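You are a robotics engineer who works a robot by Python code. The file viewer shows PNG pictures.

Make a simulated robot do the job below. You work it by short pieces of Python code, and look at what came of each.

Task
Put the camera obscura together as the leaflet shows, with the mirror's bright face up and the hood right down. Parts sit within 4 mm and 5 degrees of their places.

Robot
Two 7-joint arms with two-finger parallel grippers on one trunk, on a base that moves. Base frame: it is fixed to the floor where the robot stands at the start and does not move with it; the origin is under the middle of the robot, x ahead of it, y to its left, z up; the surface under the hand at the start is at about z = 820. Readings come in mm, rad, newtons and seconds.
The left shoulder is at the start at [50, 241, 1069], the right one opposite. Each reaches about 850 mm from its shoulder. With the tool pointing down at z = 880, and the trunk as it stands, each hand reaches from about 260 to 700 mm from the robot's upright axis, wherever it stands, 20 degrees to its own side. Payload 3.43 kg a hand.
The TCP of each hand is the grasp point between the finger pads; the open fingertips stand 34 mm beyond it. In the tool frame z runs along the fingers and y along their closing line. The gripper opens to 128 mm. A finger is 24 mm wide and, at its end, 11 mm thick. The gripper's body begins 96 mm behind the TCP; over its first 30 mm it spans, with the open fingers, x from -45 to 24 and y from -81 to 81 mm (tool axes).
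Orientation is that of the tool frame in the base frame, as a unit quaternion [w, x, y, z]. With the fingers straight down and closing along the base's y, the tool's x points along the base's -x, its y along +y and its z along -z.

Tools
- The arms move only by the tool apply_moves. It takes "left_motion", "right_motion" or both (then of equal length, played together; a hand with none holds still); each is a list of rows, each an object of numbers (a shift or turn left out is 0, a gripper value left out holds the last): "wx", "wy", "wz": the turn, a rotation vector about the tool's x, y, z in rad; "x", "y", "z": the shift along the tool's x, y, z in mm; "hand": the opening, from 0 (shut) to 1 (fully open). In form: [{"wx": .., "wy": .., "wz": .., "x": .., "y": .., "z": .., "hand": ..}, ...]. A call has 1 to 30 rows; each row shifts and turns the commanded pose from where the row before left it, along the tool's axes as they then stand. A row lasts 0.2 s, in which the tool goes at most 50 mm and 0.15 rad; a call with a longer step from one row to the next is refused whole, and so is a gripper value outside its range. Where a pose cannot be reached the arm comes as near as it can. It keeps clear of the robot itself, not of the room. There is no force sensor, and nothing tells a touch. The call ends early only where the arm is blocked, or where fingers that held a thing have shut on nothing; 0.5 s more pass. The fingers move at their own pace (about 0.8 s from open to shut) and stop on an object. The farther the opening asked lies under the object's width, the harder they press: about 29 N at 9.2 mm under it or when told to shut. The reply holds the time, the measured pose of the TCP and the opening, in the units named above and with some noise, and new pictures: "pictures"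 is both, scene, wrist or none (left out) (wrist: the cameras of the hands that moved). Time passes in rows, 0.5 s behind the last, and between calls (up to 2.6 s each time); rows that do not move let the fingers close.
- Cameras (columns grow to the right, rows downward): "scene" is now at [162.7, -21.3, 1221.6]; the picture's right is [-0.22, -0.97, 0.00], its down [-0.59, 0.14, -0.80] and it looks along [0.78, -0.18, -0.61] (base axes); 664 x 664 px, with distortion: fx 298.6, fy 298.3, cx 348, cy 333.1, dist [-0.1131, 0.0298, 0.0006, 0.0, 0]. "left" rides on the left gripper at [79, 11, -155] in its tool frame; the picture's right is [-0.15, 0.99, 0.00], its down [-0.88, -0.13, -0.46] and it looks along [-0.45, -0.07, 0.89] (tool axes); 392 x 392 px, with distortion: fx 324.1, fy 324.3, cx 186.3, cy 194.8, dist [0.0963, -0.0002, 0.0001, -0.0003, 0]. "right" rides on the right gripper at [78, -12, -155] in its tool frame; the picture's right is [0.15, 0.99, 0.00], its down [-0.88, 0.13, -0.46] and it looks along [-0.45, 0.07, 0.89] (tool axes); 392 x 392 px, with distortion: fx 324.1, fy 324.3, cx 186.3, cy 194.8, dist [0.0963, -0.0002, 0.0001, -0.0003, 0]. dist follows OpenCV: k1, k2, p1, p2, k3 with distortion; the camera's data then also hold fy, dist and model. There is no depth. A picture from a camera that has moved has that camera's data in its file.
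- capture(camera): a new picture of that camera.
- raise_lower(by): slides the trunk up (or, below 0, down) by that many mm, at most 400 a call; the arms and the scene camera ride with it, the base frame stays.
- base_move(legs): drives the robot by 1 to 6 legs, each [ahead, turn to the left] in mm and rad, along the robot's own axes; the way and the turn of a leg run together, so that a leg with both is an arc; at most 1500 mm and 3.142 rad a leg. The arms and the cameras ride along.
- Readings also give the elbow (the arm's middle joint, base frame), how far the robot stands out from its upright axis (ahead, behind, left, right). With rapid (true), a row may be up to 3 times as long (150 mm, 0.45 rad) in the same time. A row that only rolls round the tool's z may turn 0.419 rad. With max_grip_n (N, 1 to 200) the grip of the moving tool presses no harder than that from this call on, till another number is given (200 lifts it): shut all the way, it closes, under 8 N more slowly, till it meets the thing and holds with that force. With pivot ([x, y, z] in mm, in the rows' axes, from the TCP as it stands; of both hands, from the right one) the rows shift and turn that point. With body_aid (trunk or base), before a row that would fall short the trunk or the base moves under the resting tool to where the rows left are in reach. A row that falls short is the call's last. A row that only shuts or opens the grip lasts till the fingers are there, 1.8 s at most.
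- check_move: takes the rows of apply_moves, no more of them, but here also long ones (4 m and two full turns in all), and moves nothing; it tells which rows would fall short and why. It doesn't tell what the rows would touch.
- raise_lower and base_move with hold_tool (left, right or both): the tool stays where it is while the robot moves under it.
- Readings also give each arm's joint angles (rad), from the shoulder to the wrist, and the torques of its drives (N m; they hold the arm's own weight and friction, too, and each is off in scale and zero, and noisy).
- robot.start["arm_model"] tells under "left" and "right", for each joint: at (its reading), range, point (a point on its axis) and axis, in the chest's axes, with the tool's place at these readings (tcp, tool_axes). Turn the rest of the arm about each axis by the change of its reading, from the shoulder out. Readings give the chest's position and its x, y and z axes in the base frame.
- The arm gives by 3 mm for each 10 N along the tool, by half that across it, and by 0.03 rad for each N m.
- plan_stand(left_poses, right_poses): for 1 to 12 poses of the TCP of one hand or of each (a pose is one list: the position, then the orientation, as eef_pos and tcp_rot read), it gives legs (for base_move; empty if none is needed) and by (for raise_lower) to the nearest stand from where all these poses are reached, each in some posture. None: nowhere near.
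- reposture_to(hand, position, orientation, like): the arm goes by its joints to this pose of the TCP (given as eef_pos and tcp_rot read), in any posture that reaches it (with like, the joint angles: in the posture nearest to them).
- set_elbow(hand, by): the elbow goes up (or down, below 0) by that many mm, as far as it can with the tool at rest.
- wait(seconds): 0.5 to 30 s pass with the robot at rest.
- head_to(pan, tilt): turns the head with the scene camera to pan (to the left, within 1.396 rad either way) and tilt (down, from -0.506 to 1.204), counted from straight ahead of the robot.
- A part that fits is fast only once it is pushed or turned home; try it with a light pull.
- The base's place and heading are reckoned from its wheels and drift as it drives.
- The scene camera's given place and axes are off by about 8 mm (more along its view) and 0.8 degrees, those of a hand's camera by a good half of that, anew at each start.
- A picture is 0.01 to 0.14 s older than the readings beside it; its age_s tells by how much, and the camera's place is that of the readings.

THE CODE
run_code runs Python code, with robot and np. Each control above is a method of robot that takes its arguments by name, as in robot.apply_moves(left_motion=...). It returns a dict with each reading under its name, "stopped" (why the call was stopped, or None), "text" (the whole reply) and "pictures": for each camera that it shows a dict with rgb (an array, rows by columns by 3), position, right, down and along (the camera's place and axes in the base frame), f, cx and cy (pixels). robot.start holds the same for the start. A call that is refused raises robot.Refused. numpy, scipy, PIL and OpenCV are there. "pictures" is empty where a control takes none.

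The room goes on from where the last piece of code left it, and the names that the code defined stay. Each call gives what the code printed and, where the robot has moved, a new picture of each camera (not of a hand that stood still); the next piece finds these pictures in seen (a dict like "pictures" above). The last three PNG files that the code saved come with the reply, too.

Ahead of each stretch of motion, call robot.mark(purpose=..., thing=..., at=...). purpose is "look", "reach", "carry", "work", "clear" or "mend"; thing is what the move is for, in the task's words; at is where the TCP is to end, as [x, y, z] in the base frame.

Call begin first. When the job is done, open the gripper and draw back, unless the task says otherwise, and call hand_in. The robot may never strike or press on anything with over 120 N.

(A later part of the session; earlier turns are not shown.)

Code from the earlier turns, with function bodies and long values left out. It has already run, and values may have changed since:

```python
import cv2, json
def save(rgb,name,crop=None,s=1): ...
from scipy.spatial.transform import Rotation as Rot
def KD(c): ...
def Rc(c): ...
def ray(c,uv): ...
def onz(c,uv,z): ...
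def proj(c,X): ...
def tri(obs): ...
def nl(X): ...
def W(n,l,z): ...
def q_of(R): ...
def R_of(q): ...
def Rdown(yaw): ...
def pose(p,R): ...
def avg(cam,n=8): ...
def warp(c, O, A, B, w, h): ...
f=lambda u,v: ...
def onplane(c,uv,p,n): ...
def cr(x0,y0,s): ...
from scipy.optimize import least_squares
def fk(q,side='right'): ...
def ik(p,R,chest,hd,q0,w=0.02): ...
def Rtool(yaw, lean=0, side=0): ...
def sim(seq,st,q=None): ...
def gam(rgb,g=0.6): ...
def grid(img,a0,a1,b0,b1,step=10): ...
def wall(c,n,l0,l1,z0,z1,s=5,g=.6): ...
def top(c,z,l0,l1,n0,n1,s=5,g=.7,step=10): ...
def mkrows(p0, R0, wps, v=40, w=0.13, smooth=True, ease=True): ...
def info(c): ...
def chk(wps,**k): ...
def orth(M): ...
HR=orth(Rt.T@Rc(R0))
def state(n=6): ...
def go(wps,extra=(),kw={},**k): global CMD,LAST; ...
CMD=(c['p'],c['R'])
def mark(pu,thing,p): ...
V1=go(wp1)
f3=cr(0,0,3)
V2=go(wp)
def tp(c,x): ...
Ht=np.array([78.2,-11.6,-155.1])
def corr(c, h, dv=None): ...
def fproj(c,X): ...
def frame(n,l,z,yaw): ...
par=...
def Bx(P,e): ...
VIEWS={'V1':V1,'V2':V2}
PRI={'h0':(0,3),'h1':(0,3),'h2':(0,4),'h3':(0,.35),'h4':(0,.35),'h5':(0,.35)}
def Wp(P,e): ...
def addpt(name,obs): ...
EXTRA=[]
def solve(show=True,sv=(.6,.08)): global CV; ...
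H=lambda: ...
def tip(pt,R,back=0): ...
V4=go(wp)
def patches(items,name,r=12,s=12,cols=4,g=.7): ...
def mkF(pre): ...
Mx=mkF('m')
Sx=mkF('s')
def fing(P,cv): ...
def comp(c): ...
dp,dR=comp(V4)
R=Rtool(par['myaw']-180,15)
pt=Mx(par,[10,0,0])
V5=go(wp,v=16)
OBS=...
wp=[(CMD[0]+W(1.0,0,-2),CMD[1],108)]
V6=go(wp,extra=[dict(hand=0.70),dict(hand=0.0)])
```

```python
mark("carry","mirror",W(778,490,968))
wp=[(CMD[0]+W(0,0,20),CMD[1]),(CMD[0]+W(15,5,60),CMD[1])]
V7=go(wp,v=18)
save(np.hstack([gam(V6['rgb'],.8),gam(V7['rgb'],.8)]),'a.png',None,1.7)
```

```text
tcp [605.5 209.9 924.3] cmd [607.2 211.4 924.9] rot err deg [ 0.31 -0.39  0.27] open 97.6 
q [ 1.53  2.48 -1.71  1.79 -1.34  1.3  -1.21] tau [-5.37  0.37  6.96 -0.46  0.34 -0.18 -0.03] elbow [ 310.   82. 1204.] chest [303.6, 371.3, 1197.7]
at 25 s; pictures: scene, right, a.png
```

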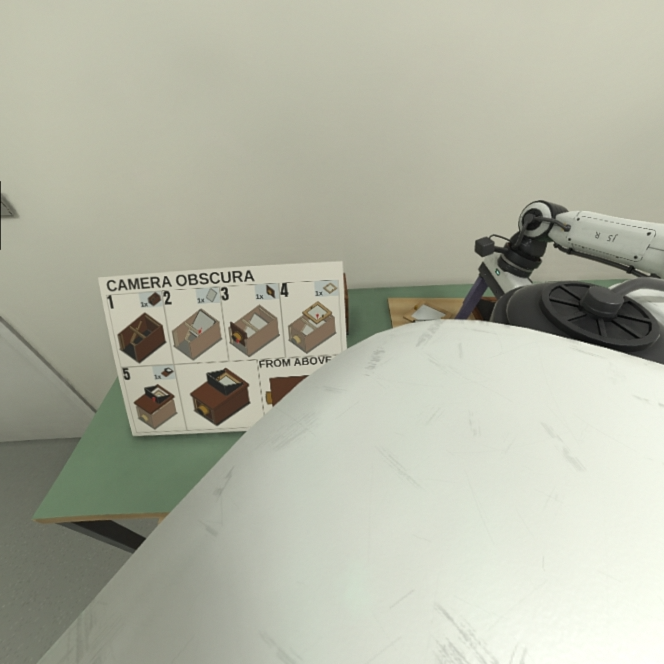

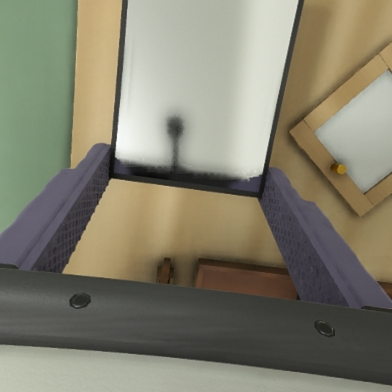

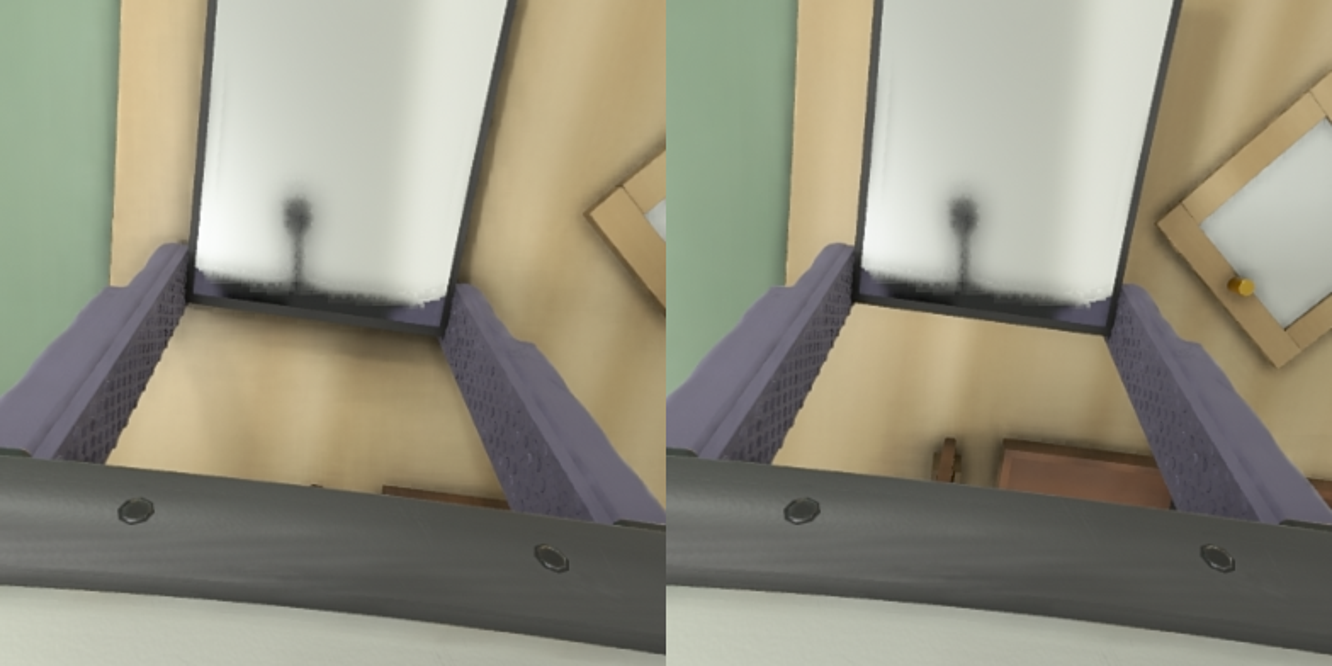

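```python
from scipy.ndimage import map_coordinates,gaussian_filter1d
def findedge(c,A,B,t0=.05,t1=.95,n=8,rad=2.5,half=3):
    pts=[];img=np.asarray(c['rgb'],float)
    if 'spl' not in c:
        from scipy.ndimage import spline_filter
        c['spl']=[spline_filter(img[...,k]) for k in range(3)]
    for t in np.linspace(t0,t1,n):
        X=A+(B-A)*t;u=fproj(c,[X,X+(B-A)*.01]);d=u[1]-u[0];d/=np.linalg.norm(d);nr=np.array([-d[1],d[0]])
        s=np.arange(-rad-1,rad+1.01,.1);a=np.arange(-half,half+.1,1.)
        G=u[0]+s[:,None,None]*nr+a[None,:,None]*d
        if G.min()<0.5 or G.max()>img.shape[0]-1.5: continue
        pr=np.stack([map_coordinates(c['spl'][k],[G[...,1],G[...,0]],prefilter=False).mean(1) for k in range(3)],1)
        g=np.linalg.norm(gaussian_filter1d(pr,4,axis=0,order=1),axis=1)[10:-10];i=g.argmax()
        if i in(0,len(g)-1) or g[i]<.25: continue
        pts.append(u[0]+s[10+i]*nr)
    return np.array(pts).reshape(-1,2)
def und(c,pts):
    K,D=KD(c);p=cv2.undistortPointsIter(np.array(pts,float).reshape(-1,1,2),K,D,None,None,(3,100,1e-9))[:,0];return np.c_[p,np.ones(len(p))]
def eres(c,A,B,U):
    M=Rc(c);n=np.cross((A-c['position'])@M,(B-c['position'])@M);return U@n/np.hypot(n[0],n[1])*c['f']
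EDG=[]
def addedge(v,F,a,b,**k):
    pts=findedge(CV[v],F(par,a),F(par,b),**k)
    if len(pts): EDG.append((v,F,a,b,pts,und(CV[v],pts)))
def edgeres(P,cv): return np.concatenate([eres(cv[v],F(P,a),F(P,b),U)/(.17*np.sqrt(len(U))) for v,F,a,b,pts,U in EDG])
def draw(c,segs=(),pts=(),s=3,g=.7):
    im=np.clip(cv2.resize(gam(c['rgb'],g).astype(np.float32),None,fx=s,fy=s,interpolation=cv2.INTER_CUBIC),0,255).astype(np.uint8)
    for A,B in segs:
        u=(fproj(c,np.linspace(A,B,12))+.5)*s-.5;cv2.polylines(im,[np.round(u*16).astype(np.int32)],False,(0,255,255),1,cv2.LINE_AA,4)
    for p in pts: cv2.circle(im,tuple(int(x) for x in np.round(((p+.5)*s-.5)*16)),28,(255,0,0),-1,cv2.LINE_AA,4)
    return im
RIM=[('0,-hw,0','L,-hw,0'),('0,hw,0','L,hw,0'),('t,-hw+t,0','160,-hw+t,0'),('t,hw-t,0','160,hw-t,0'),('0,-hw,0','0,hw,0'),('t,-hw+t,0','t,hw-t,0'),('ca,-hw+t,0','ca,hw-t,0'),('cb,-hw+t,0','cb,hw-t,0')]
for a,b in RIM: addedge('V2',Bx,a,b,rad=2)
for i in (0,2,6,7): addedge('V1',Bx,*RIM[i],rad=1.5)
addedge('V1',Bx,*RIM[3],t0=.2,rad=2);addedge('V1',Bx,*RIM[4],t1=.55,rad=2);addedge('V1',Bx,*RIM[5],t1=.55,rad=1.5)
MED=[('0,mw,0','mL,mw,0'),('0,-mw,0','mL,-mw,0'),('0,-mw,0','0,mw,0')]
for v in ('V4','V5'):
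    for a,b in MED: addedge(v,Mx,a,b,rad=1.5)
EXTRA.append(edgeres);PRI['mw']=(49.1,.3)
solve()
for v,F,a,b,pts,U in EDG: print(v,a,b,eres(CV[v],F(par,a),F(par,b),U).round(2))
save(draw(CV['V2'],[(Bx(par,a),Bx(par,b)) for a,b in RIM],np.vstack([e[4] for e in EDG if e[0]=='V2'])),'a.png')
```

```text
bn=778.05±0.6, bl=462.97±1.2, bz=932.62±2.2, byaw=87.94±0.1, hw=55.19±0.4, t=5.86±0.1, L=187.30±1.2, H=103.57±1.0, ca=106.00±0.7, cb=112.57±0.7, g1=166.00±100.0, g2=171.00±100.0, g3=178.00±100.0, gw=5.55±0.2, ra=34.94±0.6, rz=-19.43±0.9, ua=68.78±0.6, uz=-37.36±1.0, lw=6.80±0.4, lz=-8.91±0.5, h0=3.73±0.9, h1=-1.00±0.5, h2=-4.74±1.7, h3=0.10±0.1, h4=0.04±0.1, h5=0.04±0.1, bc_n=853.44±1.0, bc_l=336.56±1.1, bc_z=827.55±2.6, strut_n=651.17±0.9, strut_l=567.53±0.9, strut_z=824.27±3.5, mn=589.82±0.5, ml=205.01±0.7, mz=838.18±2.0, myaw=83.83±0.1, mL=117.35±0.5, mw=49.25±0.2, mb=2.92±0.2, mt=3.19±1.2, sn=758.86±0.7, sl=245.33±0.8, sz=830.40±2.1, syaw=134.05±0.2, sa=49.08±0.3, sb=49.08±0.2, si=35.04±0.2, sj=34.62±0.2, kb=39.23±0.3, kz=10.63±0.5, fw=11.36±0.2, fo=0.12±0.5, fz=34.13±0.7, hc_n=620.33±0.6, hc_l=132.66±1.2, hc_z=826.62±2.6
rms 0.32386193359716026
[[-0.39   0.304 -0.395  0.066  0.034  0.006]
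 [ 0.321 -0.344  0.392 -0.048  0.035 -0.01 ]
 [ 0.27  -0.103 -0.531  0.007 -0.043  0.022]
 [-0.274  0.464  0.227  0.026  0.016 -0.01 ]
 [ 0.065 -0.304  0.272 -0.035  0.001  0.001]]
V1 ra,-hw+t,rz [-0.946  0.336]
V2 t+lw,hw-t,lz [-1.806  0.4  ]
V2 0,-hw,0 L,-hw,0 [-0.14 -0.14  0.05  0.04  0.14 -0.36  0.22  0.21]
V2 0,hw,0 L,hw,0 [-0.21 -0.08 -0.14 -0.19 -0.35 -0.39 -0.14  0.11]
V2 t,-hw+t,0 160,-hw+t,0 [ 0.07  0.17  0.17 -0.02 -0.12 -0.42  0.08  0.08]
V2 t,hw-t,0 160,hw-t,0 [ 1.16 -0.1  -0.37 -0.54 -0.21  0.41 -0.15 -0.01]
V2 0,-hw,0 0,hw,0 [ 0.11  0.01 -0.09  0.11  0.02  0.12  0.02  0.12]
V2 t,-hw+t,0 t,hw-t,0 [-0.07 -0.17  0.03 -0.07 -0.16 -0.06 -0.06 -0.16]
V2 ca,-hw+t,0 ca,hw-t,0 [-0.14 -0.34  0.46 -0.33 -0.02  0.18  0.39 -0.2 ]
V2 cb,-hw+t,0 cb,hw-t,0 [ 0.1  -0.09  0.12 -0.08  0.13 -0.06  0.04 -0.05]
V1 0,-hw,0 L,-hw,0 [-0.19 -0.11 -0.12 -0.04 -0.15  0.03  0.02  0.1 ]
V1 t,-hw+t,0 160,-hw+t,0 [-0.13 -0.04 -0.05  0.04 -0.07  0.12  0.11  0.1 ]
V1 ca,-hw+t,0 ca,hw-t,0 [-0.2  -0.1   0.11 -0.29 -0.28 -0.28  0.13  0.33]
V1 cb,-hw+t,0 cb,hw-t,0 [ 0.1  -0.1   0.01  0.01  0.02 -0.08  0.02  0.13]
V1 t,hw-t,0 160,hw-t,0 [-0.1   0.59  0.09  0.08  0.08  0.17  0.07  0.16]
V1 0,-hw,0 0,hw,0 [-0.07 -0.06 -0.05  0.05 -0.04 -0.03 -0.13 -0.02]
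V1 t,-hw+t,0 t,hw-t,0 [-0.14 -0.13 -0.13 -0.12 -0.02 -0.11 -0.2  -0.2 ]
V4 0,mw,0 mL,mw,0 [ 0.07 -0.13  0.07 -0.13 -0.03  0.17 -0.12]
V4 0,-mw,0 mL,-mw,0 [-0.11 -0.03  0.35  0.33 -0.38  0.43]
V4 0,-mw,0 0,mw,0 [-0.02 -0.03 -0.14 -0.04 -0.05 -0.05  0.04 -0.07]
V5 0,mw,0 mL,mw,0 [-0.25  0.15  0.05 -0.05 -0.04 -0.04 -0.04]
V5 0,-mw,0 mL,-mw,0 [-0.29 -0.02  0.44 -0.18  0.08  0.24  0.2  -0.03]
V5 0,-mw,0 0,mw,0 [-0.17 -0.08 -0.19 -0.2  -0.51 -0.12 -0.22 -0.03]
at 25 s; pictures: a.png
```

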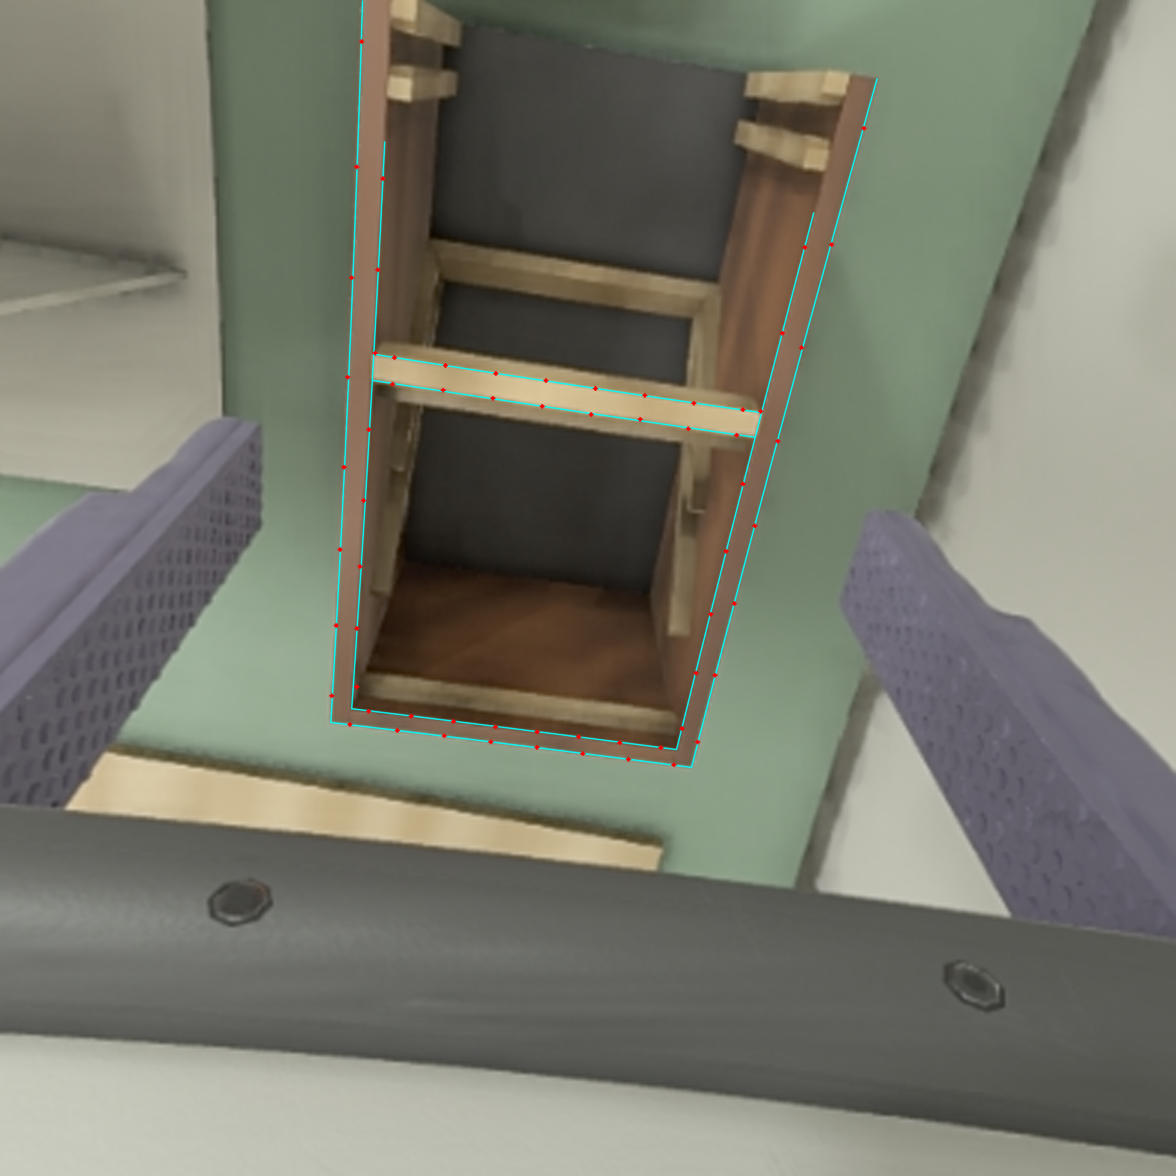

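```python
def toolcam(c):
    # the corrected camera in tool axes
    h=H();M=Rot.from_rotvec(np.radians(h[3:])).as_matrix()@HR
    d=dict(c);d.update(position=Ht+h[:3],right=M[:,0],down=M[:,1],along=M[:,2]);return d
def ev(e): return np.array(eval(e,{},par) if isinstance(e,str) else e,float)
def fitpose(c,o,R,edges,sp=(3,3,3),sr=(1,1,1),pts=(),it=2,show=True,**k):
    o0,R0_=o,R
    for _ in range(it):
        E=[]
        for e in edges:
            a,b=ev(e[0]),ev(e[1]);kk=dict(k);kk.update(e[2] if len(e)>2 else {})
            p=findedge(c,o+R@a,o+R@b,**kk)
            if len(p): E.append((a,b,p,und(c,p)))
        def mk(x): return o0+R0_@x[:3],R0_@Rot.from_rotvec(np.radians(x[3:])).as_matrix()
        def res(x):
            o,R=mk(x);return np.concatenate([eres(c,o+R@a,o+R@b,U)/.3 for a,b,p,U in E]+[(fproj(c,o+R@ev(a))[0]-uv)/.4 for a,uv in pts]+[x/np.r_[sp,sr]])
        s=least_squares(res,np.zeros(6),loss='soft_l1');o,R=mk(s.x)
    if show:
        print('change',s.x.round(2),'sd',np.sqrt(np.diag(np.linalg.inv(s.jac.T@s.jac))).round(2))
        for a,b,p,U in E: print('  ',eres(c,o+R@a,o+R@b,U).round(1))
    return o,R,(np.vstack([e[2] for e in E]) if E else np.zeros((0,2)))
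def toolpose(c): return (c['position']-c['R']@Ht),c['R']
def intool(c,o,R):
    p,Rt=toolpose(c);return Rt.T@(o-p),Rt.T@R
def fr(pre): return frame(*[par[pre+k] for k in('n','l','z','yaw')])
mo,mR=intool(V6,*fr('m'));print(mo)
mo,mR,pp=fitpose(toolcam(V7),mo,mR,MED,sp=(2,2,1),sr=(.3,.5,1),n=14,rad=2.2)
print(mo,Rot.from_matrix(mR).as_euler('xyz',degrees=True))
def forpart(o,R,go_,gR):
    Rt=R@gR.T;return o-Rt@go_,Rt
def mirpose(a,z,tilt,y=0):
    # a,z: the lower edge's underside, in box axes
    bo,bR=fr('b');R=bR@Rot.from_euler('y',tilt,degrees=True).as_matrix()
    o=bo+bR@np.array([a,y,z])-R@np.array([par['mL'],0,-4.])
    return forpart(o,R,mo,mR)
for x in [(45,22,15,55),(60,7,15),(57,-35,45),(85,-67,45)]:
    p,R=mirpose(*x);print(nl(p),'tip corner',nl(p+R@[12,0,34]))
wp=[mirpose(-40,28,6,85),mirpose(45,22,15,55)]
chk(wp+[mirpose(60,7,15),mirpose(57,-35,45),mirpose(85,-67,45)])
```

```text
[-6.65  -0.075 26.13 ]
change [-0.58 -0.21  0.29  0.04 -0.11 -0.15] sd [0.08 0.08 0.29 0.28 0.26 0.07]
   [-0.1  0.1 -0.2  0.  -0.1  0.1  0.  -0.1 -0.1 -0.1 -0.1  0.2]
   [-0.  -0.1 -0.   0.  -0.1  0.1  0.   0.   0.1  0.1  0.   0.  -0.1]
   [ 0.1 -0.  -0.   0.1 -0.  -0.1  0.1 -0.  -0.1 -0.   0.  -0.1 -0.1  0.1]
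[-7.135  0.134 25.703] [-179.93   -14.589    0.016]
[ 720.767  404.993 1014.503] tip corner [721.221 416.74  980.418]
[776.269 418.011 999.503] tip corner [776.724 429.758 965.418]
[ 777.74   458.996 1001.978] tip corner [777.527 452.137 966.582]
[778.744 486.978 969.978] tip corner [778.531 480.119 934.582]
14 rows
every row is in reach
at 25 s; pictures: scene
```

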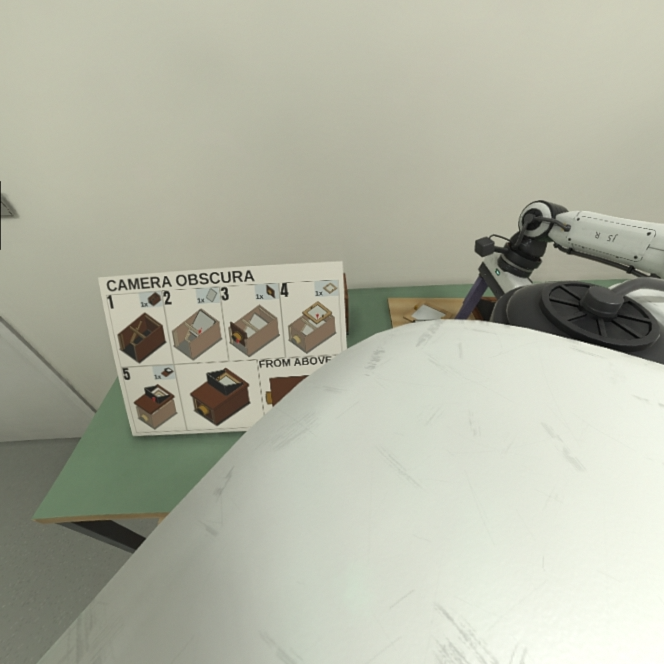

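```python
V8=go(wp,v=32);print(nl(V8['pm']))
VIEWS['V8']=V8;CV['V8']=corr(V8,H())
def boxsegs(): return [(Bx(par,a),Bx(par,b)) for a,b in RIM]
save(draw(CV['V8'],boxsegs()),'a.png')
```

```text
tcp [ 720.1  404.6 1014.5] cmd [ 720.8  405.  1014.5] rot err deg [0.3  0.04 0.18] open 97.6 
q [ 1.31  1.73 -1.19  1.56 -1.53  1.7  -0.69] tau [ 5.2   4.39  6.61 -0.44  0.13 -0.13 -0.08] elbow [ 505.  200. 1212.] chest [303.3, 370.4, 1198.7]
[ 720.569  405.397 1015.5  ]
at 28 s; pictures: scene, right, a.png
```

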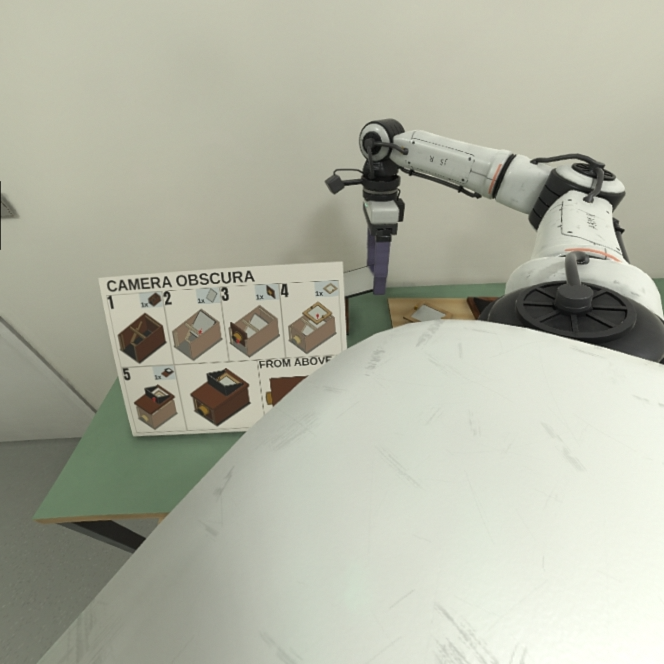

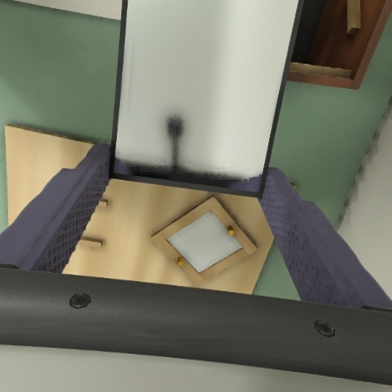

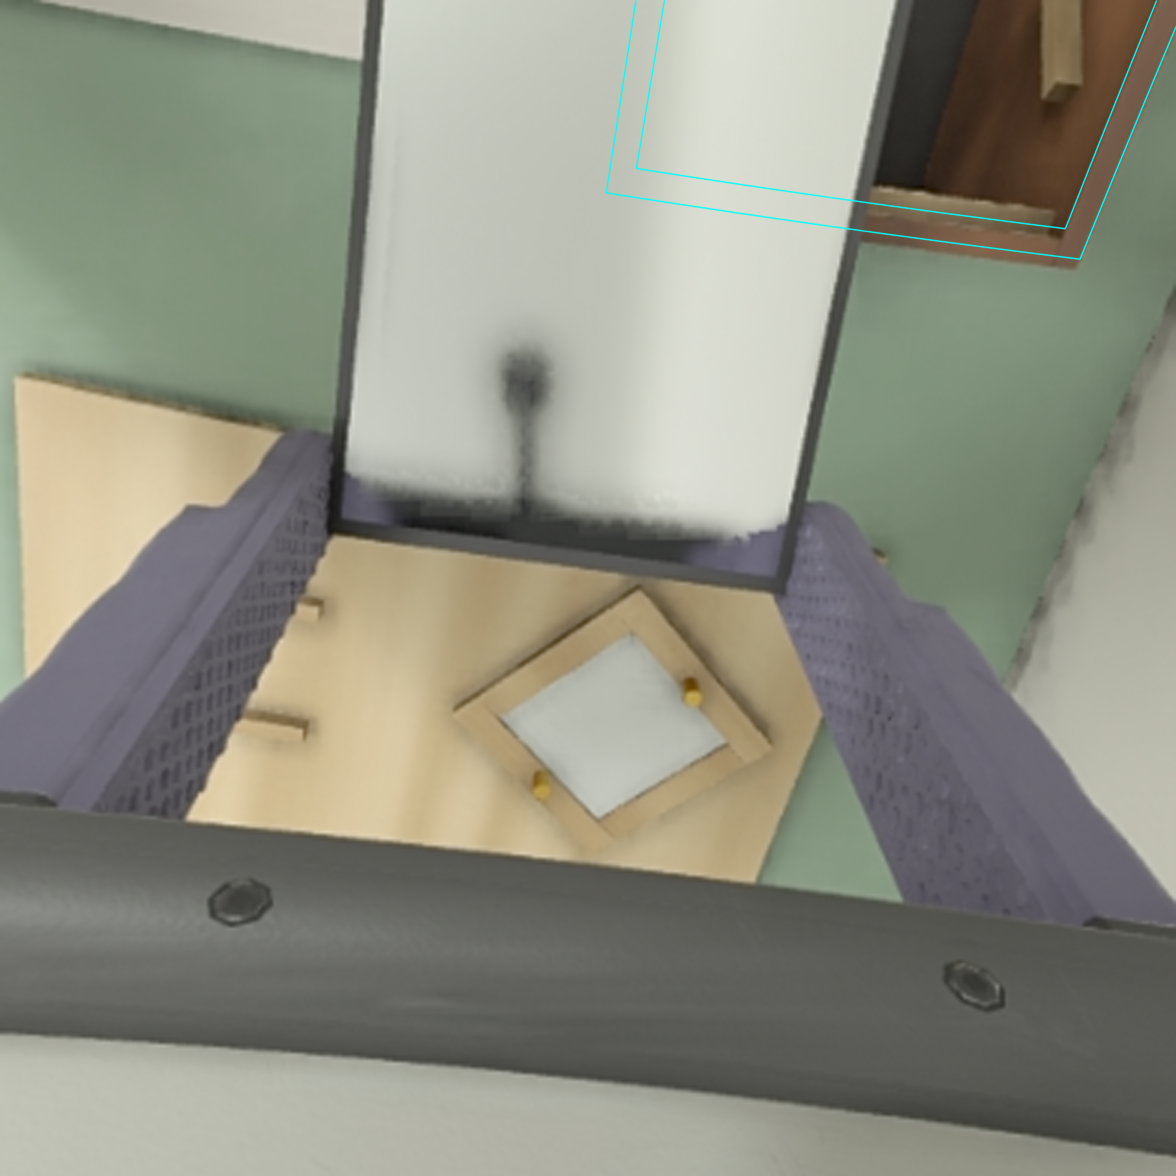

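```python
OBS+=[('V8',Bx,'0,-hw,0',f3(1077,269)),('V8',Bx,'t,-hw+t,0',f3(1062,238)),('V8',Bx,'ra,-hw+t,rz',f3(1082,85)),('V8',Bx,'ra,-hw+t+gw,rz',f3(1054,81)),
('V8',Sx,'sa,sb,0',f3(454,713)),('V8',Sx,'sa,-sb,0',f3(639,589)),('V8',Sx,'-sa,-sb,0',f3(771,749)),('V8',Sx,'si,sj,0',f3(499,716)),('V8',Sx,'si,-sj,0',f3(630,632)),('V8',Sx,'0,kb,kz',f3(542,791)),('V8',Sx,'0,-kb,kz',f3(693,697))]
addpt('bc2',[('V3',f3(54,236)),('V8',f3(14,378))])
PRI['t']=(6,.15)
solve(False)
for i,k in ((0,dict(t0=.02,t1=.2)),(2,dict(t0=.02,t1=.22)),(4,dict(t0=.04,t1=.42)),(5,dict(t0=.04,t1=.42))): addedge('V8',Bx,*RIM[i],rad=2,**k)
solve()
save(gam(V8['rgb'],.6),'a.png',(280,0,392,100),8)
```

```text
bn=778.18±0.6, bl=461.91±0.8, bz=932.33±2.1, byaw=87.93±0.1, hw=55.54±0.2, t=5.94±0.1, L=188.45±0.8, H=103.92±0.9, ca=106.72±0.4, cb=113.33±0.5, g1=166.00±100.0, g2=171.00±100.0, g3=178.00±100.0, gw=5.94±0.2, ra=36.03±0.2, rz=-18.35±0.4, ua=69.46±0.5, uz=-36.98±1.0, lw=6.88±0.4, lz=-8.89±0.5, h0=4.34±0.8, h1=-1.00±0.5, h2=-5.74±1.7, h3=0.10±0.1, h4=-0.01±0.1, h5=0.07±0.1, bc_n=853.36±0.9, bc_l=336.24±1.0, bc_z=828.64±2.3, strut_n=650.75±0.8, strut_l=567.18±0.9, strut_z=823.75±3.3, mn=589.82±0.5, ml=205.21±0.7, mz=839.67±1.9, myaw=83.80±0.1, mL=117.17±0.4, mw=49.18±0.2, mb=2.91±0.2, mt=3.23±1.2, sn=758.62±0.6, sl=245.26±0.7, sz=831.80±1.9, syaw=133.99±0.2, sa=48.99±0.2, sb=48.83±0.2, si=35.06±0.2, sj=34.47±0.2, kb=39.18±0.2, kz=10.64±0.4, fw=11.42±0.2, fo=0.43±0.5, fz=34.09±0.7, hc_n=620.23±0.6, hc_l=133.04±1.2, hc_z=828.40±2.4, bc2_n=527.67±1.5, bc2_l=370.38±0.9, bc2_z=826.61±3.4
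rms 0.3218056021195069
[[-0.521  0.343 -0.062  0.054  0.037  0.017]
 [ 0.266 -0.65   0.396 -0.064  0.036 -0.002]
 [ 0.08  -0.333 -0.726 -0.009 -0.036  0.008]
 [-0.278  0.38   0.237  0.024  0.015 -0.018]
 [ 0.093 -0.346  0.359 -0.038 -0.003 -0.001]
 [ 0.327  0.594 -0.276  0.039 -0.016 -0.002]]
V2 t+lw,hw-t,lz [-1.788  0.405]
at 28 s; pictures: a.png
```

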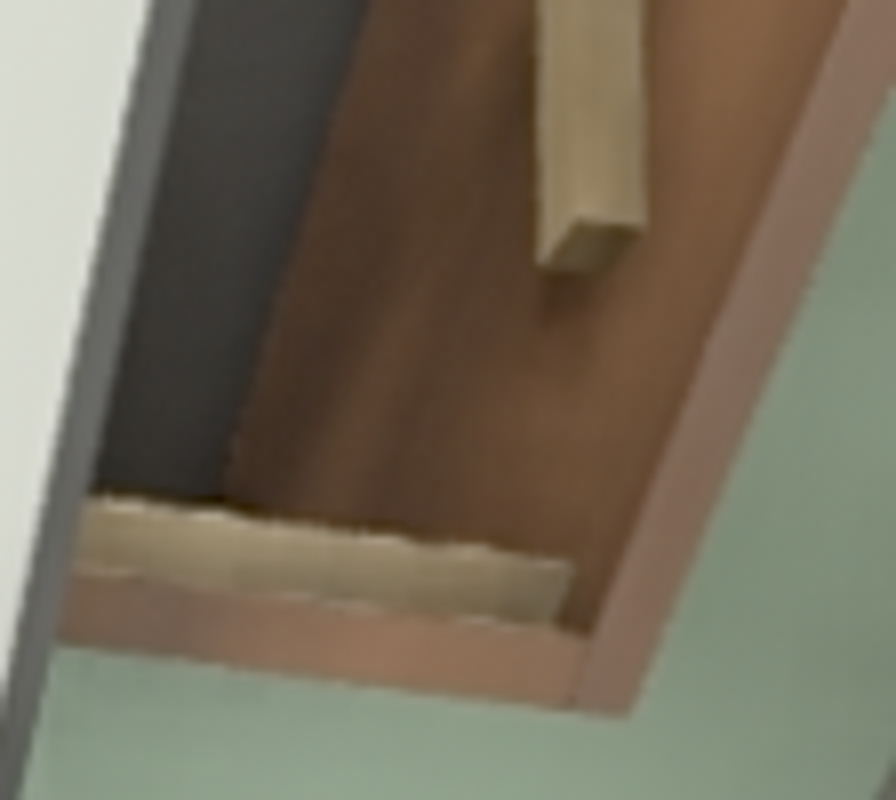

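```python
mo,mR=intool(V6,*fr('m'))
mo,mR,pp=fitpose(toolcam(V8),mo,mR,MED,sp=(2,2,1),sr=(.3,.5,1),n=14,rad=2.2)
print(mo,Rot.from_matrix(mR).as_euler('xyz',degrees=True))
def cp(wps,c):
    dp,dR=comp(c);return [(w[0]+dp,dR@w[1])+tuple(w[2:]) for w in wps]
def mirrep(c,bo,bR):
    p,R=toolpose(c)
    for nm,x in (('low near',[par['mL'],par['mw'],-4]),('low far',[par['mL'],-par['mw'],-4]),('up near',[0,par['mw'],-4]),('up far',[0,-par['mw'],-4])):
        print(nm,(bR.T@(p+R@(mo+mR@x)-bo)).round(2),(bR.T@(c['pm']+c['Rm']@(mo+mR@x)-bo)).round(2))
    print('tip',(bR.T@(p+R@[12,0,34]-bo)).round(1))
V9=go(cp([mirpose(62,7,15)],V8),v=22)
mirrep(V9,*fr('b'))
save(draw(corr(V9,H()),boxsegs(),s=4)[:700,300:1400],'a.png')
```

```text
change [-0.61 -0.13  0.21  0.06 -0.17 -0.17] sd [0.08 0.08 0.3  0.28 0.26 0.07]
   [ 0.   0.2 -0.2  0.  -0.2  0.1 -0.  -0.  -0.  -0.  -0.   0.2]
   [ 0.  -0.1  0.   0.  -0.1  0.  -0.  -0.1 -0.   0.1  0.1  0.   0. ]
   [ 0.1  0.   0.   0.   0.1 -0.1  0.  -0.  -0.1 -0.   0.1 -0.1 -0.1  0.1]
[-6.62   0.038 24.388] [-179.927  -14.524    0.062]
tcp [774.6 418.6 997.9] cmd [777.  418.6 997.4] rot err deg [0.09 0.32 0.31] open 97.6 
q [ 1.29  1.56 -1.17  1.28 -1.61  1.68 -0.82] tau [ 6.77  4.68  6.52  0.15 -0.04 -0.18  0.  ] elbow [ 533.  242. 1201.] chest [303.1, 370.4, 1198.7]
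low near [62.29 50.63  7.33] [61.64 47.88  7.  ]
low far [ 62.05 -47.74   7.62] [ 61.42 -50.49   7.32]
up near [-51.02  51.01  37.15] [-51.65  48.24  36.89]
up far [-51.27 -47.36  37.44] [-51.88 -50.13  37.21]
tip [-31.5   1.8  31.5]
at 29 s; pictures: scene, right, a.png
```

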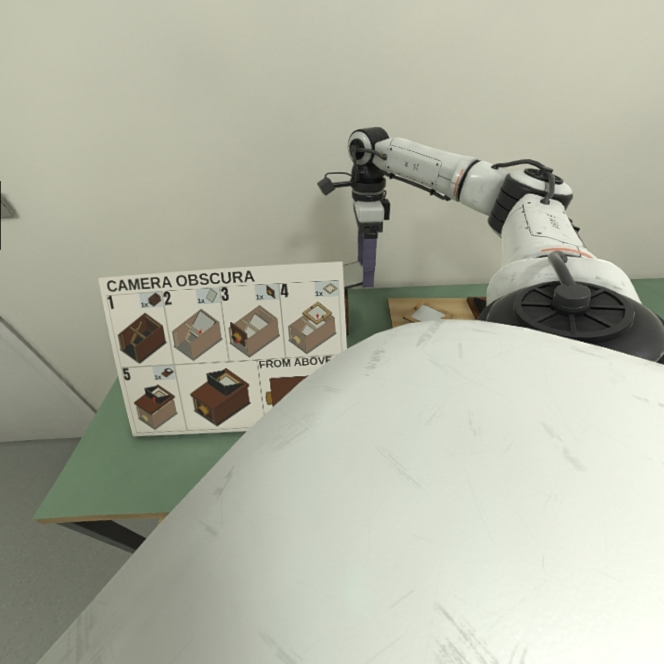

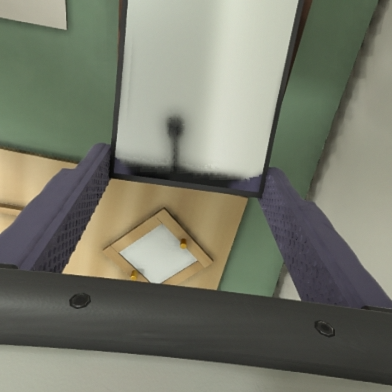

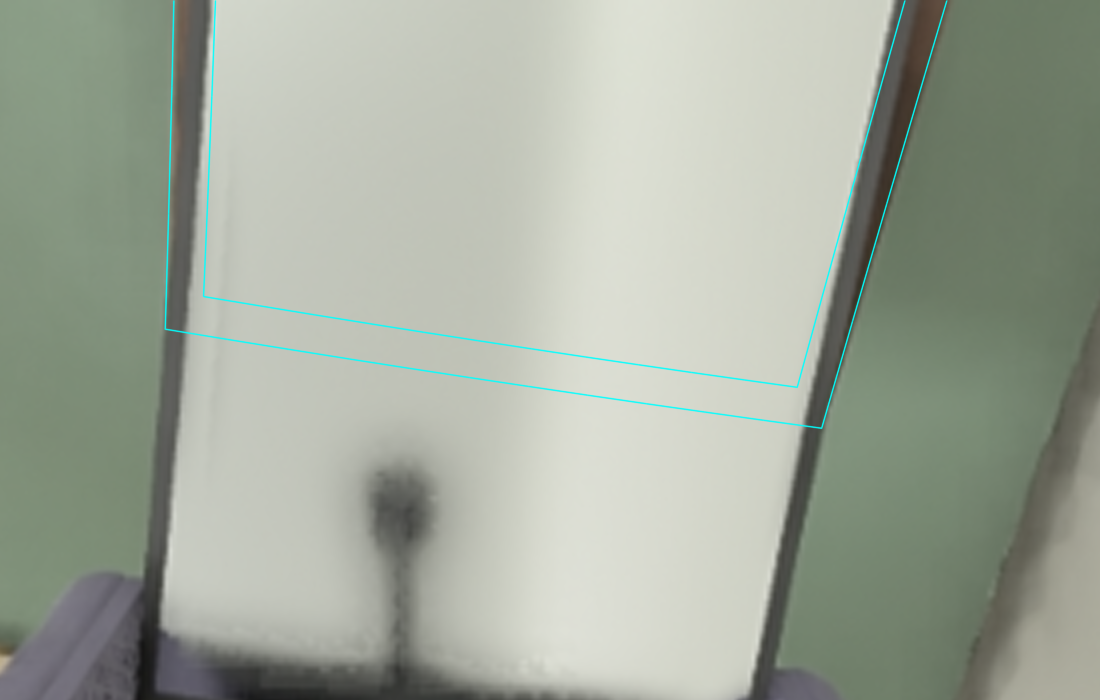

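```python
def boxlat(c,t0=.12,t1=.28):
    cc=corr(c,H())
    bo,bR,pp=fitpose(cc,*fr('b'),[RIM[0],RIM[1]],sp=(.1,3,2),sr=(.05,.05,.1),t0=t0,t1=t1,n=10,rad=1.8)
    mirrep(c,bo,bR);return bo,bR,pp
bo,bR,pp=boxlat(V9)
c=state();print(nl(c['p']),nl(V9['p']));bo,bR,pp=boxlat(c)
im=draw(c,[],pp,s=8,g=.6);save(np.hstack([im[:700,850:1250],im[:700,2150:2650]]),'a.png')
```

```text
change [ 0.   -0.46 -0.12 -0.   -0.    0.  ] sd [0.1  0.08 0.22 0.05 0.05 0.1 ]
   [-0.2 -0.1 -0.  -0.   0.1  0.1  0.1 -0.  -0.   0.1]
   [ 0.3  0.3 -0.  -0.  -0.  -0.2 -0.2]
low near [62.3  51.09  7.44] [61.65 48.33  7.11]
low far [ 62.04 -47.28   7.73] [ 61.41 -50.03   7.43]
up near [-51.01  51.47  37.27] [-51.65  48.7   37.01]
up far [-51.27 -46.9   37.56] [-51.88 -49.67  37.33]
tip [-31.5   2.3  31.6]
[774.647 418.596 997.855] [774.647 418.596 997.855]
change [ 0.   -0.44 -0.06 -0.   -0.   -0.  ] sd [0.1  0.08 0.21 0.05 0.05 0.1 ]
   [-0.2 -0.1 -0.  -0.   0.1  0.1  0.1 -0.   0.1  0.1]
   [ 0.2  0.2 -0.1  0.  -0.1 -0.2 -0.2]
low near [62.29 51.08  7.38] [61.64 48.33  7.05]
low far [ 62.05 -47.29   7.67] [ 61.42 -50.04   7.37]
up near [-51.02  51.45  37.21] [-51.65  48.68  36.95]
up far [-51.26 -46.92  37.5 ] [-51.88 -49.69  37.27]
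tip [-31.5   2.3  31.5]
at 29 s; pictures: a.png
```

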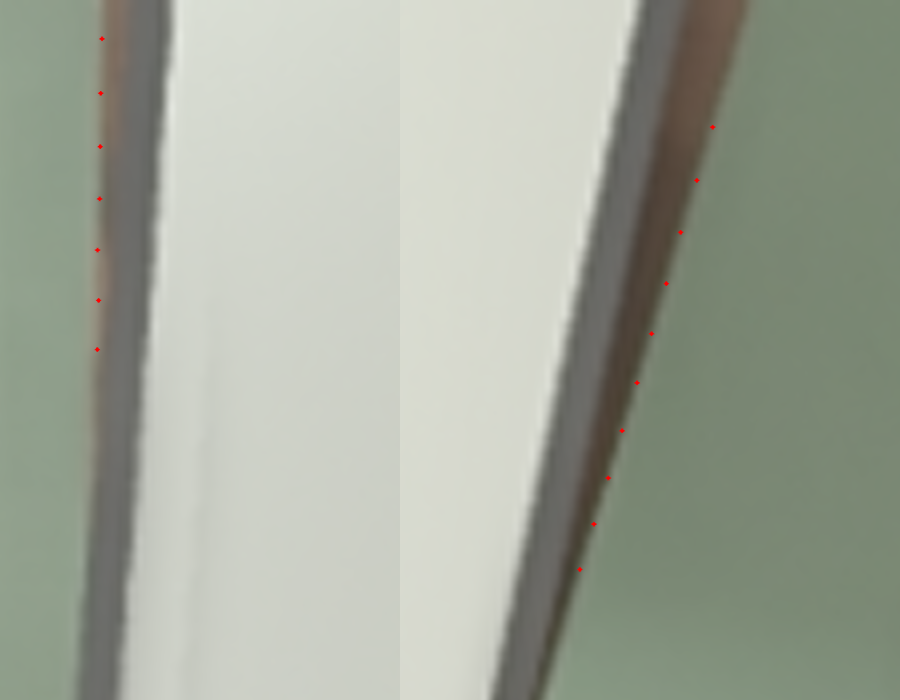

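```python
def comp(c):
    p,R=toolpose(c);return CMD[0]-p,CMD[1]@R.T
V10=go(cp([mirpose(62,2.5,17,-0.45)],V9),v=3)
bo,bR,pp=boxlat(V10,.14,.3)
```

```text
tcp [777.1 420.1 996.3] cmd [779.4 420.7 996.5] rot err deg [ 0.14  0.18 -0.04] open 97.6 
q [ 1.3   1.53 -1.17  1.25 -1.66  1.72 -0.83] tau [ 7.75  4.23  6.74  0.2   0.    0.02 -0.03] elbow [ 541.  252. 1196.] chest [303.3, 370.4, 1198.7]
change [ 0.   -0.54 -0.95  0.    0.    0.  ] sd [0.1  0.09 0.22 0.05 0.05 0.1 ]
   [-0.1 -0.  -0.   0.1  0.1 -0.  -0.  -0.  -0.1 -0. ]
   [ 0.1  0.1 -0.1 -0.2  0.1]
low near [60.95 49.91  2.58] [61.1  48.03  2.28]
low far [ 61.53 -48.46   2.49] [ 61.74 -50.33   2.34]
up near [-51.01  49.21  37.12] [-50.87  47.32  36.81]
up far [-50.43 -49.15  37.03] [-50.23 -51.04  36.87]
tip [-31.4   0.2  30.4]
at 29 s; pictures: scene
```

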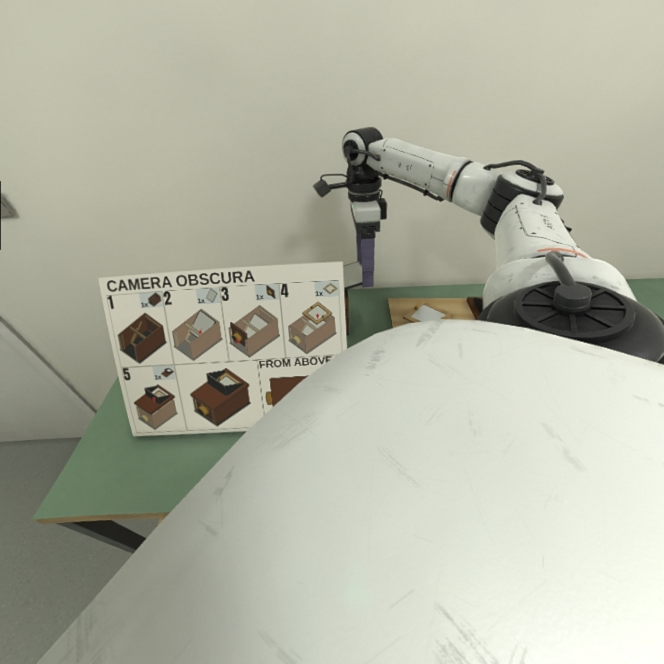

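```python
V11=go(cp([mirpose(62,1.5,17.5,-0.55),mirpose(62,-5,21,-0.55)],V10),v=1.5,w=.03)
mo2,mR2,pp=fitpose(toolcam(V11),mo,mR,[('0,mw-mb,0','mL,mw-mb,0',dict(t0=.2)),('0,-mw+mb,0','mL,-mw+mb,0',dict(t0=.2)),MED[2]],sp=(2,2,1),sr=(.3,3,1),n=14,rad=2.2)
bo,bR,pp=boxlat(V11,.12,.27)
save(np.hstack([gam(V10['rgb'],.7),gam(V11['rgb'],.7)])[:250],'a.png',None,2)
```

```text
tcp [777.5 424.3 994.8] cmd [779.6 425.9 996.7] rot err deg [ 0.19 -0.16  0.07] open 97.6 
q [ 1.31  1.47 -1.16  1.23 -1.73  1.78 -0.8 ] tau [ 8.61  3.74  6.53  0.07 -0.13  0.12  0.  ] elbow [ 545.  267. 1195.] chest [303.3, 370.4, 1198.7]
change [-0.08 -0.08 -0.38  0.02  0.29  0.03] sd [0.1  0.09 0.43 0.28 0.37 0.08]
   [-0.1  0.1 -0.1 -0.   0.2 -0.   0.1  0.1  0.   0.  -0.2]
   [ 0.   0.  -0.1  0.   0.  -0.2 -0.   0.1  0.1  0.1 -0.  -0.  -0. ]
   [ 0.   0.   0.   0.1  0.  -0.1  0.   0.  -0.1  0.   0.  -0.1 -0.1  0.1]
change [-0.   -0.29 -2.49  0.    0.   -0.03] sd [0.1  0.09 0.23 0.05 0.05 0.1 ]
   [-0.1 -0.1 -0.1  0.1  0.   0.   0.   0.   0.   0.1]
   [-0.4 -0.3 -0.  -0.   0.4  0.5]
low near [60.7  48.59 -4.82] [62.94 46.47 -3.7 ]
low far [ 60.54 -49.78  -4.88] [ 62.69 -51.9   -3.4 ]
up near [-48.44  48.75  37.81] [-46.24  46.88  38.84]
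up far [-48.6  -49.62  37.75] [-46.49 -51.49  39.15]
tip [-29.7  -0.4  29.8]
at 31 s; pictures: scene, right, a.png
```

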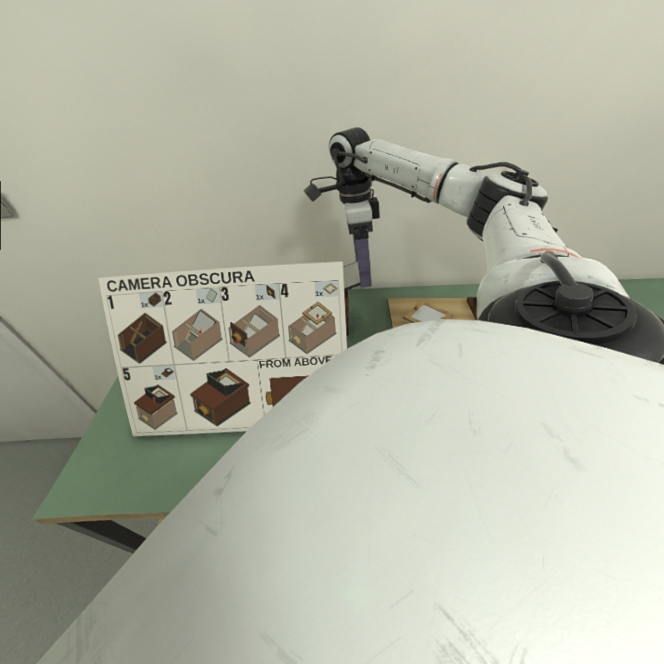

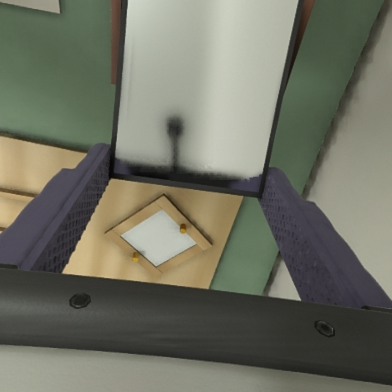

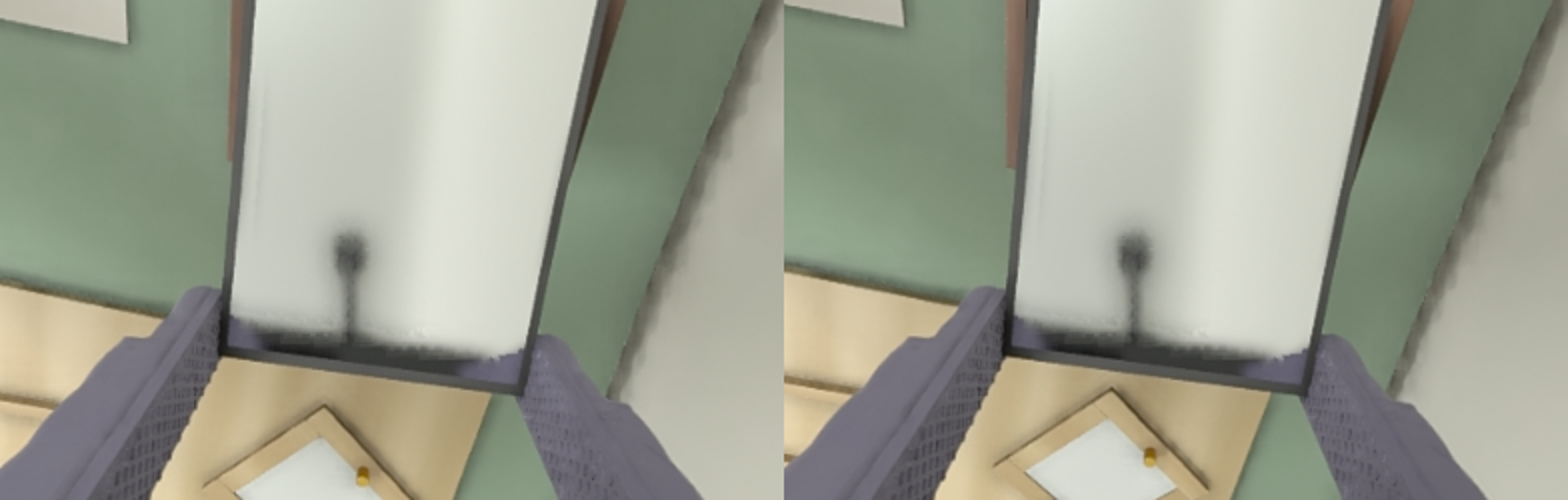

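```python
print([ (nl(comp(V11)[0])), np.degrees(Rot.from_matrix(comp(V11)[1]).as_rotvec())])
dR=comp(V11)[1];dp=W(2.2,.7,.3)
def cq(wps): return [(w[0]+dp,dR@w[1])+tuple(w[2:]) for w in wps]
V12=go(cq([mirpose(60,-15,29,-.3),mirpose(58.5,-25,37,-.3),mirpose(57,-35,45,-.3)]),v=10,w=.06)
mirrep(V12,*fr('b'))
save(draw(corr(V12,H()),boxsegs(),s=4)[:700,300:1400],'a.png')
```

```text
[array([2.161, 1.586, 1.926]), array([ 0.019, -0.235,  0.093])]
tcp [ 778.8  457.6 1000.3] cmd [ 780.4  457.6 1001. ] rot err deg [ 0.23 -0.02  0.15] open 97.6 
q [ 1.52  1.15 -1.46  1.01 -1.98  2.01 -0.77] tau [11.54  0.93  5.1   0.13 -0.48  0.46  0.01] elbow [ 573.  366. 1191.] chest [303.2, 370.4, 1199.2]
low near [ 58.06  48.06 -35.22] [ 58.2   47.74 -34.16]
low far [ 57.79 -50.31 -35.13] [ 58.   -50.62 -34.16]
up near [-25.    48.36  47.43] [-24.93  47.92  48.41]
up far [-25.27 -50.01  47.52] [-25.13 -50.45  48.41]
tip [-11.1  -0.8  32.6]
at 33 s; pictures: scene, right, a.png
```

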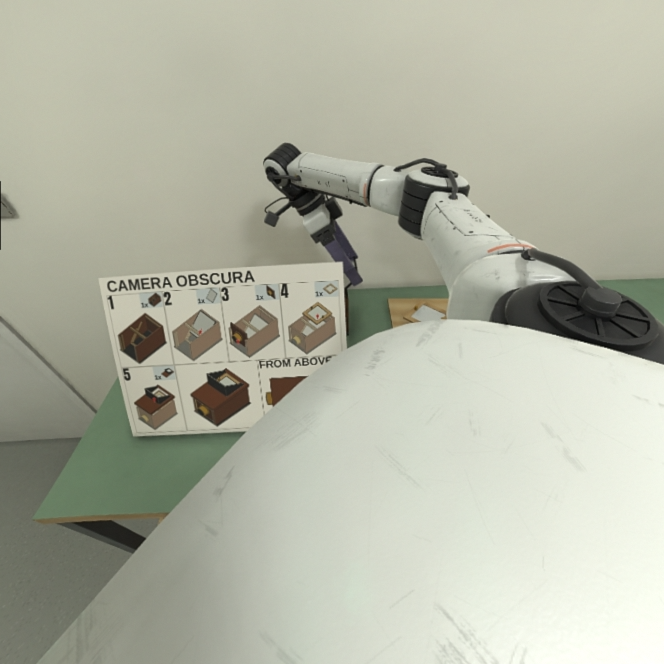

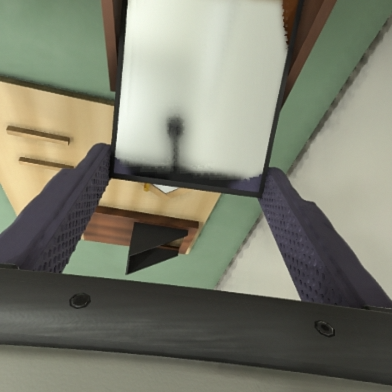

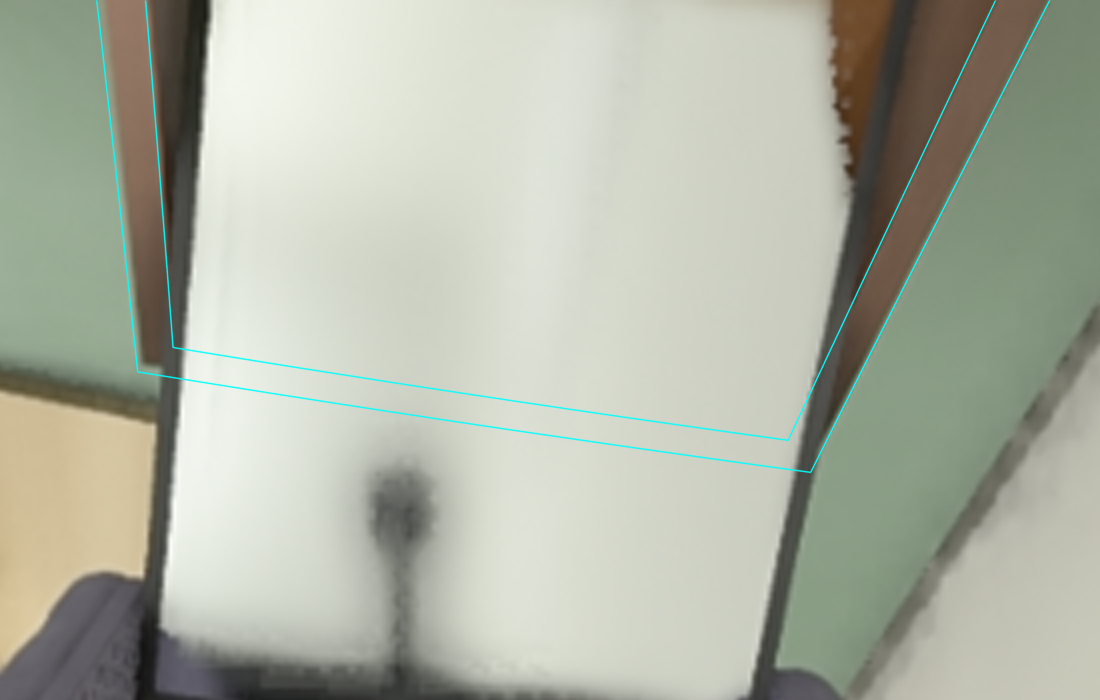

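```python
def boxrel(c,t1=.35):
    cc=corr(c,H())
    bo,bR,pp=fitpose(cc,*fr('b'),[RIM[0]+(dict(t0=.12,t1=t1),),RIM[1]+(dict(t0=.03,t1=t1),),RIM[2]+(dict(t0=.28,t1=t1+.05),),RIM[3]+(dict(t0=.25,t1=t1+.05),),('0,hw-1.2,0','0,hw-2.5,0',dict(n=3,half=1))],sp=(3,3,3),sr=(.1,.1,.3),n=10,rad=2.5)
    mirrep(c,bo,bR);return bo,bR,pp
bo,bR,pp=boxrel(V12)
save(gam(V2['rgb'],.5),'a.png',(210,130,260,220),12)
save(gam(V1['rgb'],.5),'b.png',(130,155,215,225),12)
save(gam(V12['rgb'],.7),'c.png',(0,100,230,290),5)
```

```text
change [ 0.24 -0.34 -1.33  0.   -0.05 -0.16] sd [0.31 0.12 0.18 0.1  0.12 0.15]
   [-0.1 -0.2 -0.2 -0.3 -0.3 -0.2 -0.2 -0.2 -0.  -0.1]
   [0.2 0.2 0.2 0.1 0.1 0.  0.1 0.2]
   [-0.   0.1  0.4  0.4  0.3  0.3  0.2  0.1  0.2  0.2]
   [-0.4 -0.4 -0.7 -0.6]
   [-0. -0. -0.]
low near [ 57.65  48.55 -33.95] [ 57.79  48.24 -32.89]
low far [ 57.66 -49.82 -33.84] [ 57.87 -50.13 -32.88]
up near [-25.33  48.63  48.78] [-25.26  48.18  49.76]
up far [-25.32 -49.74  48.88] [-25.18 -50.18  49.77]
tip [-11.3  -0.5  34. ]
at 33 s; pictures: a.png, b.png, c.png
```

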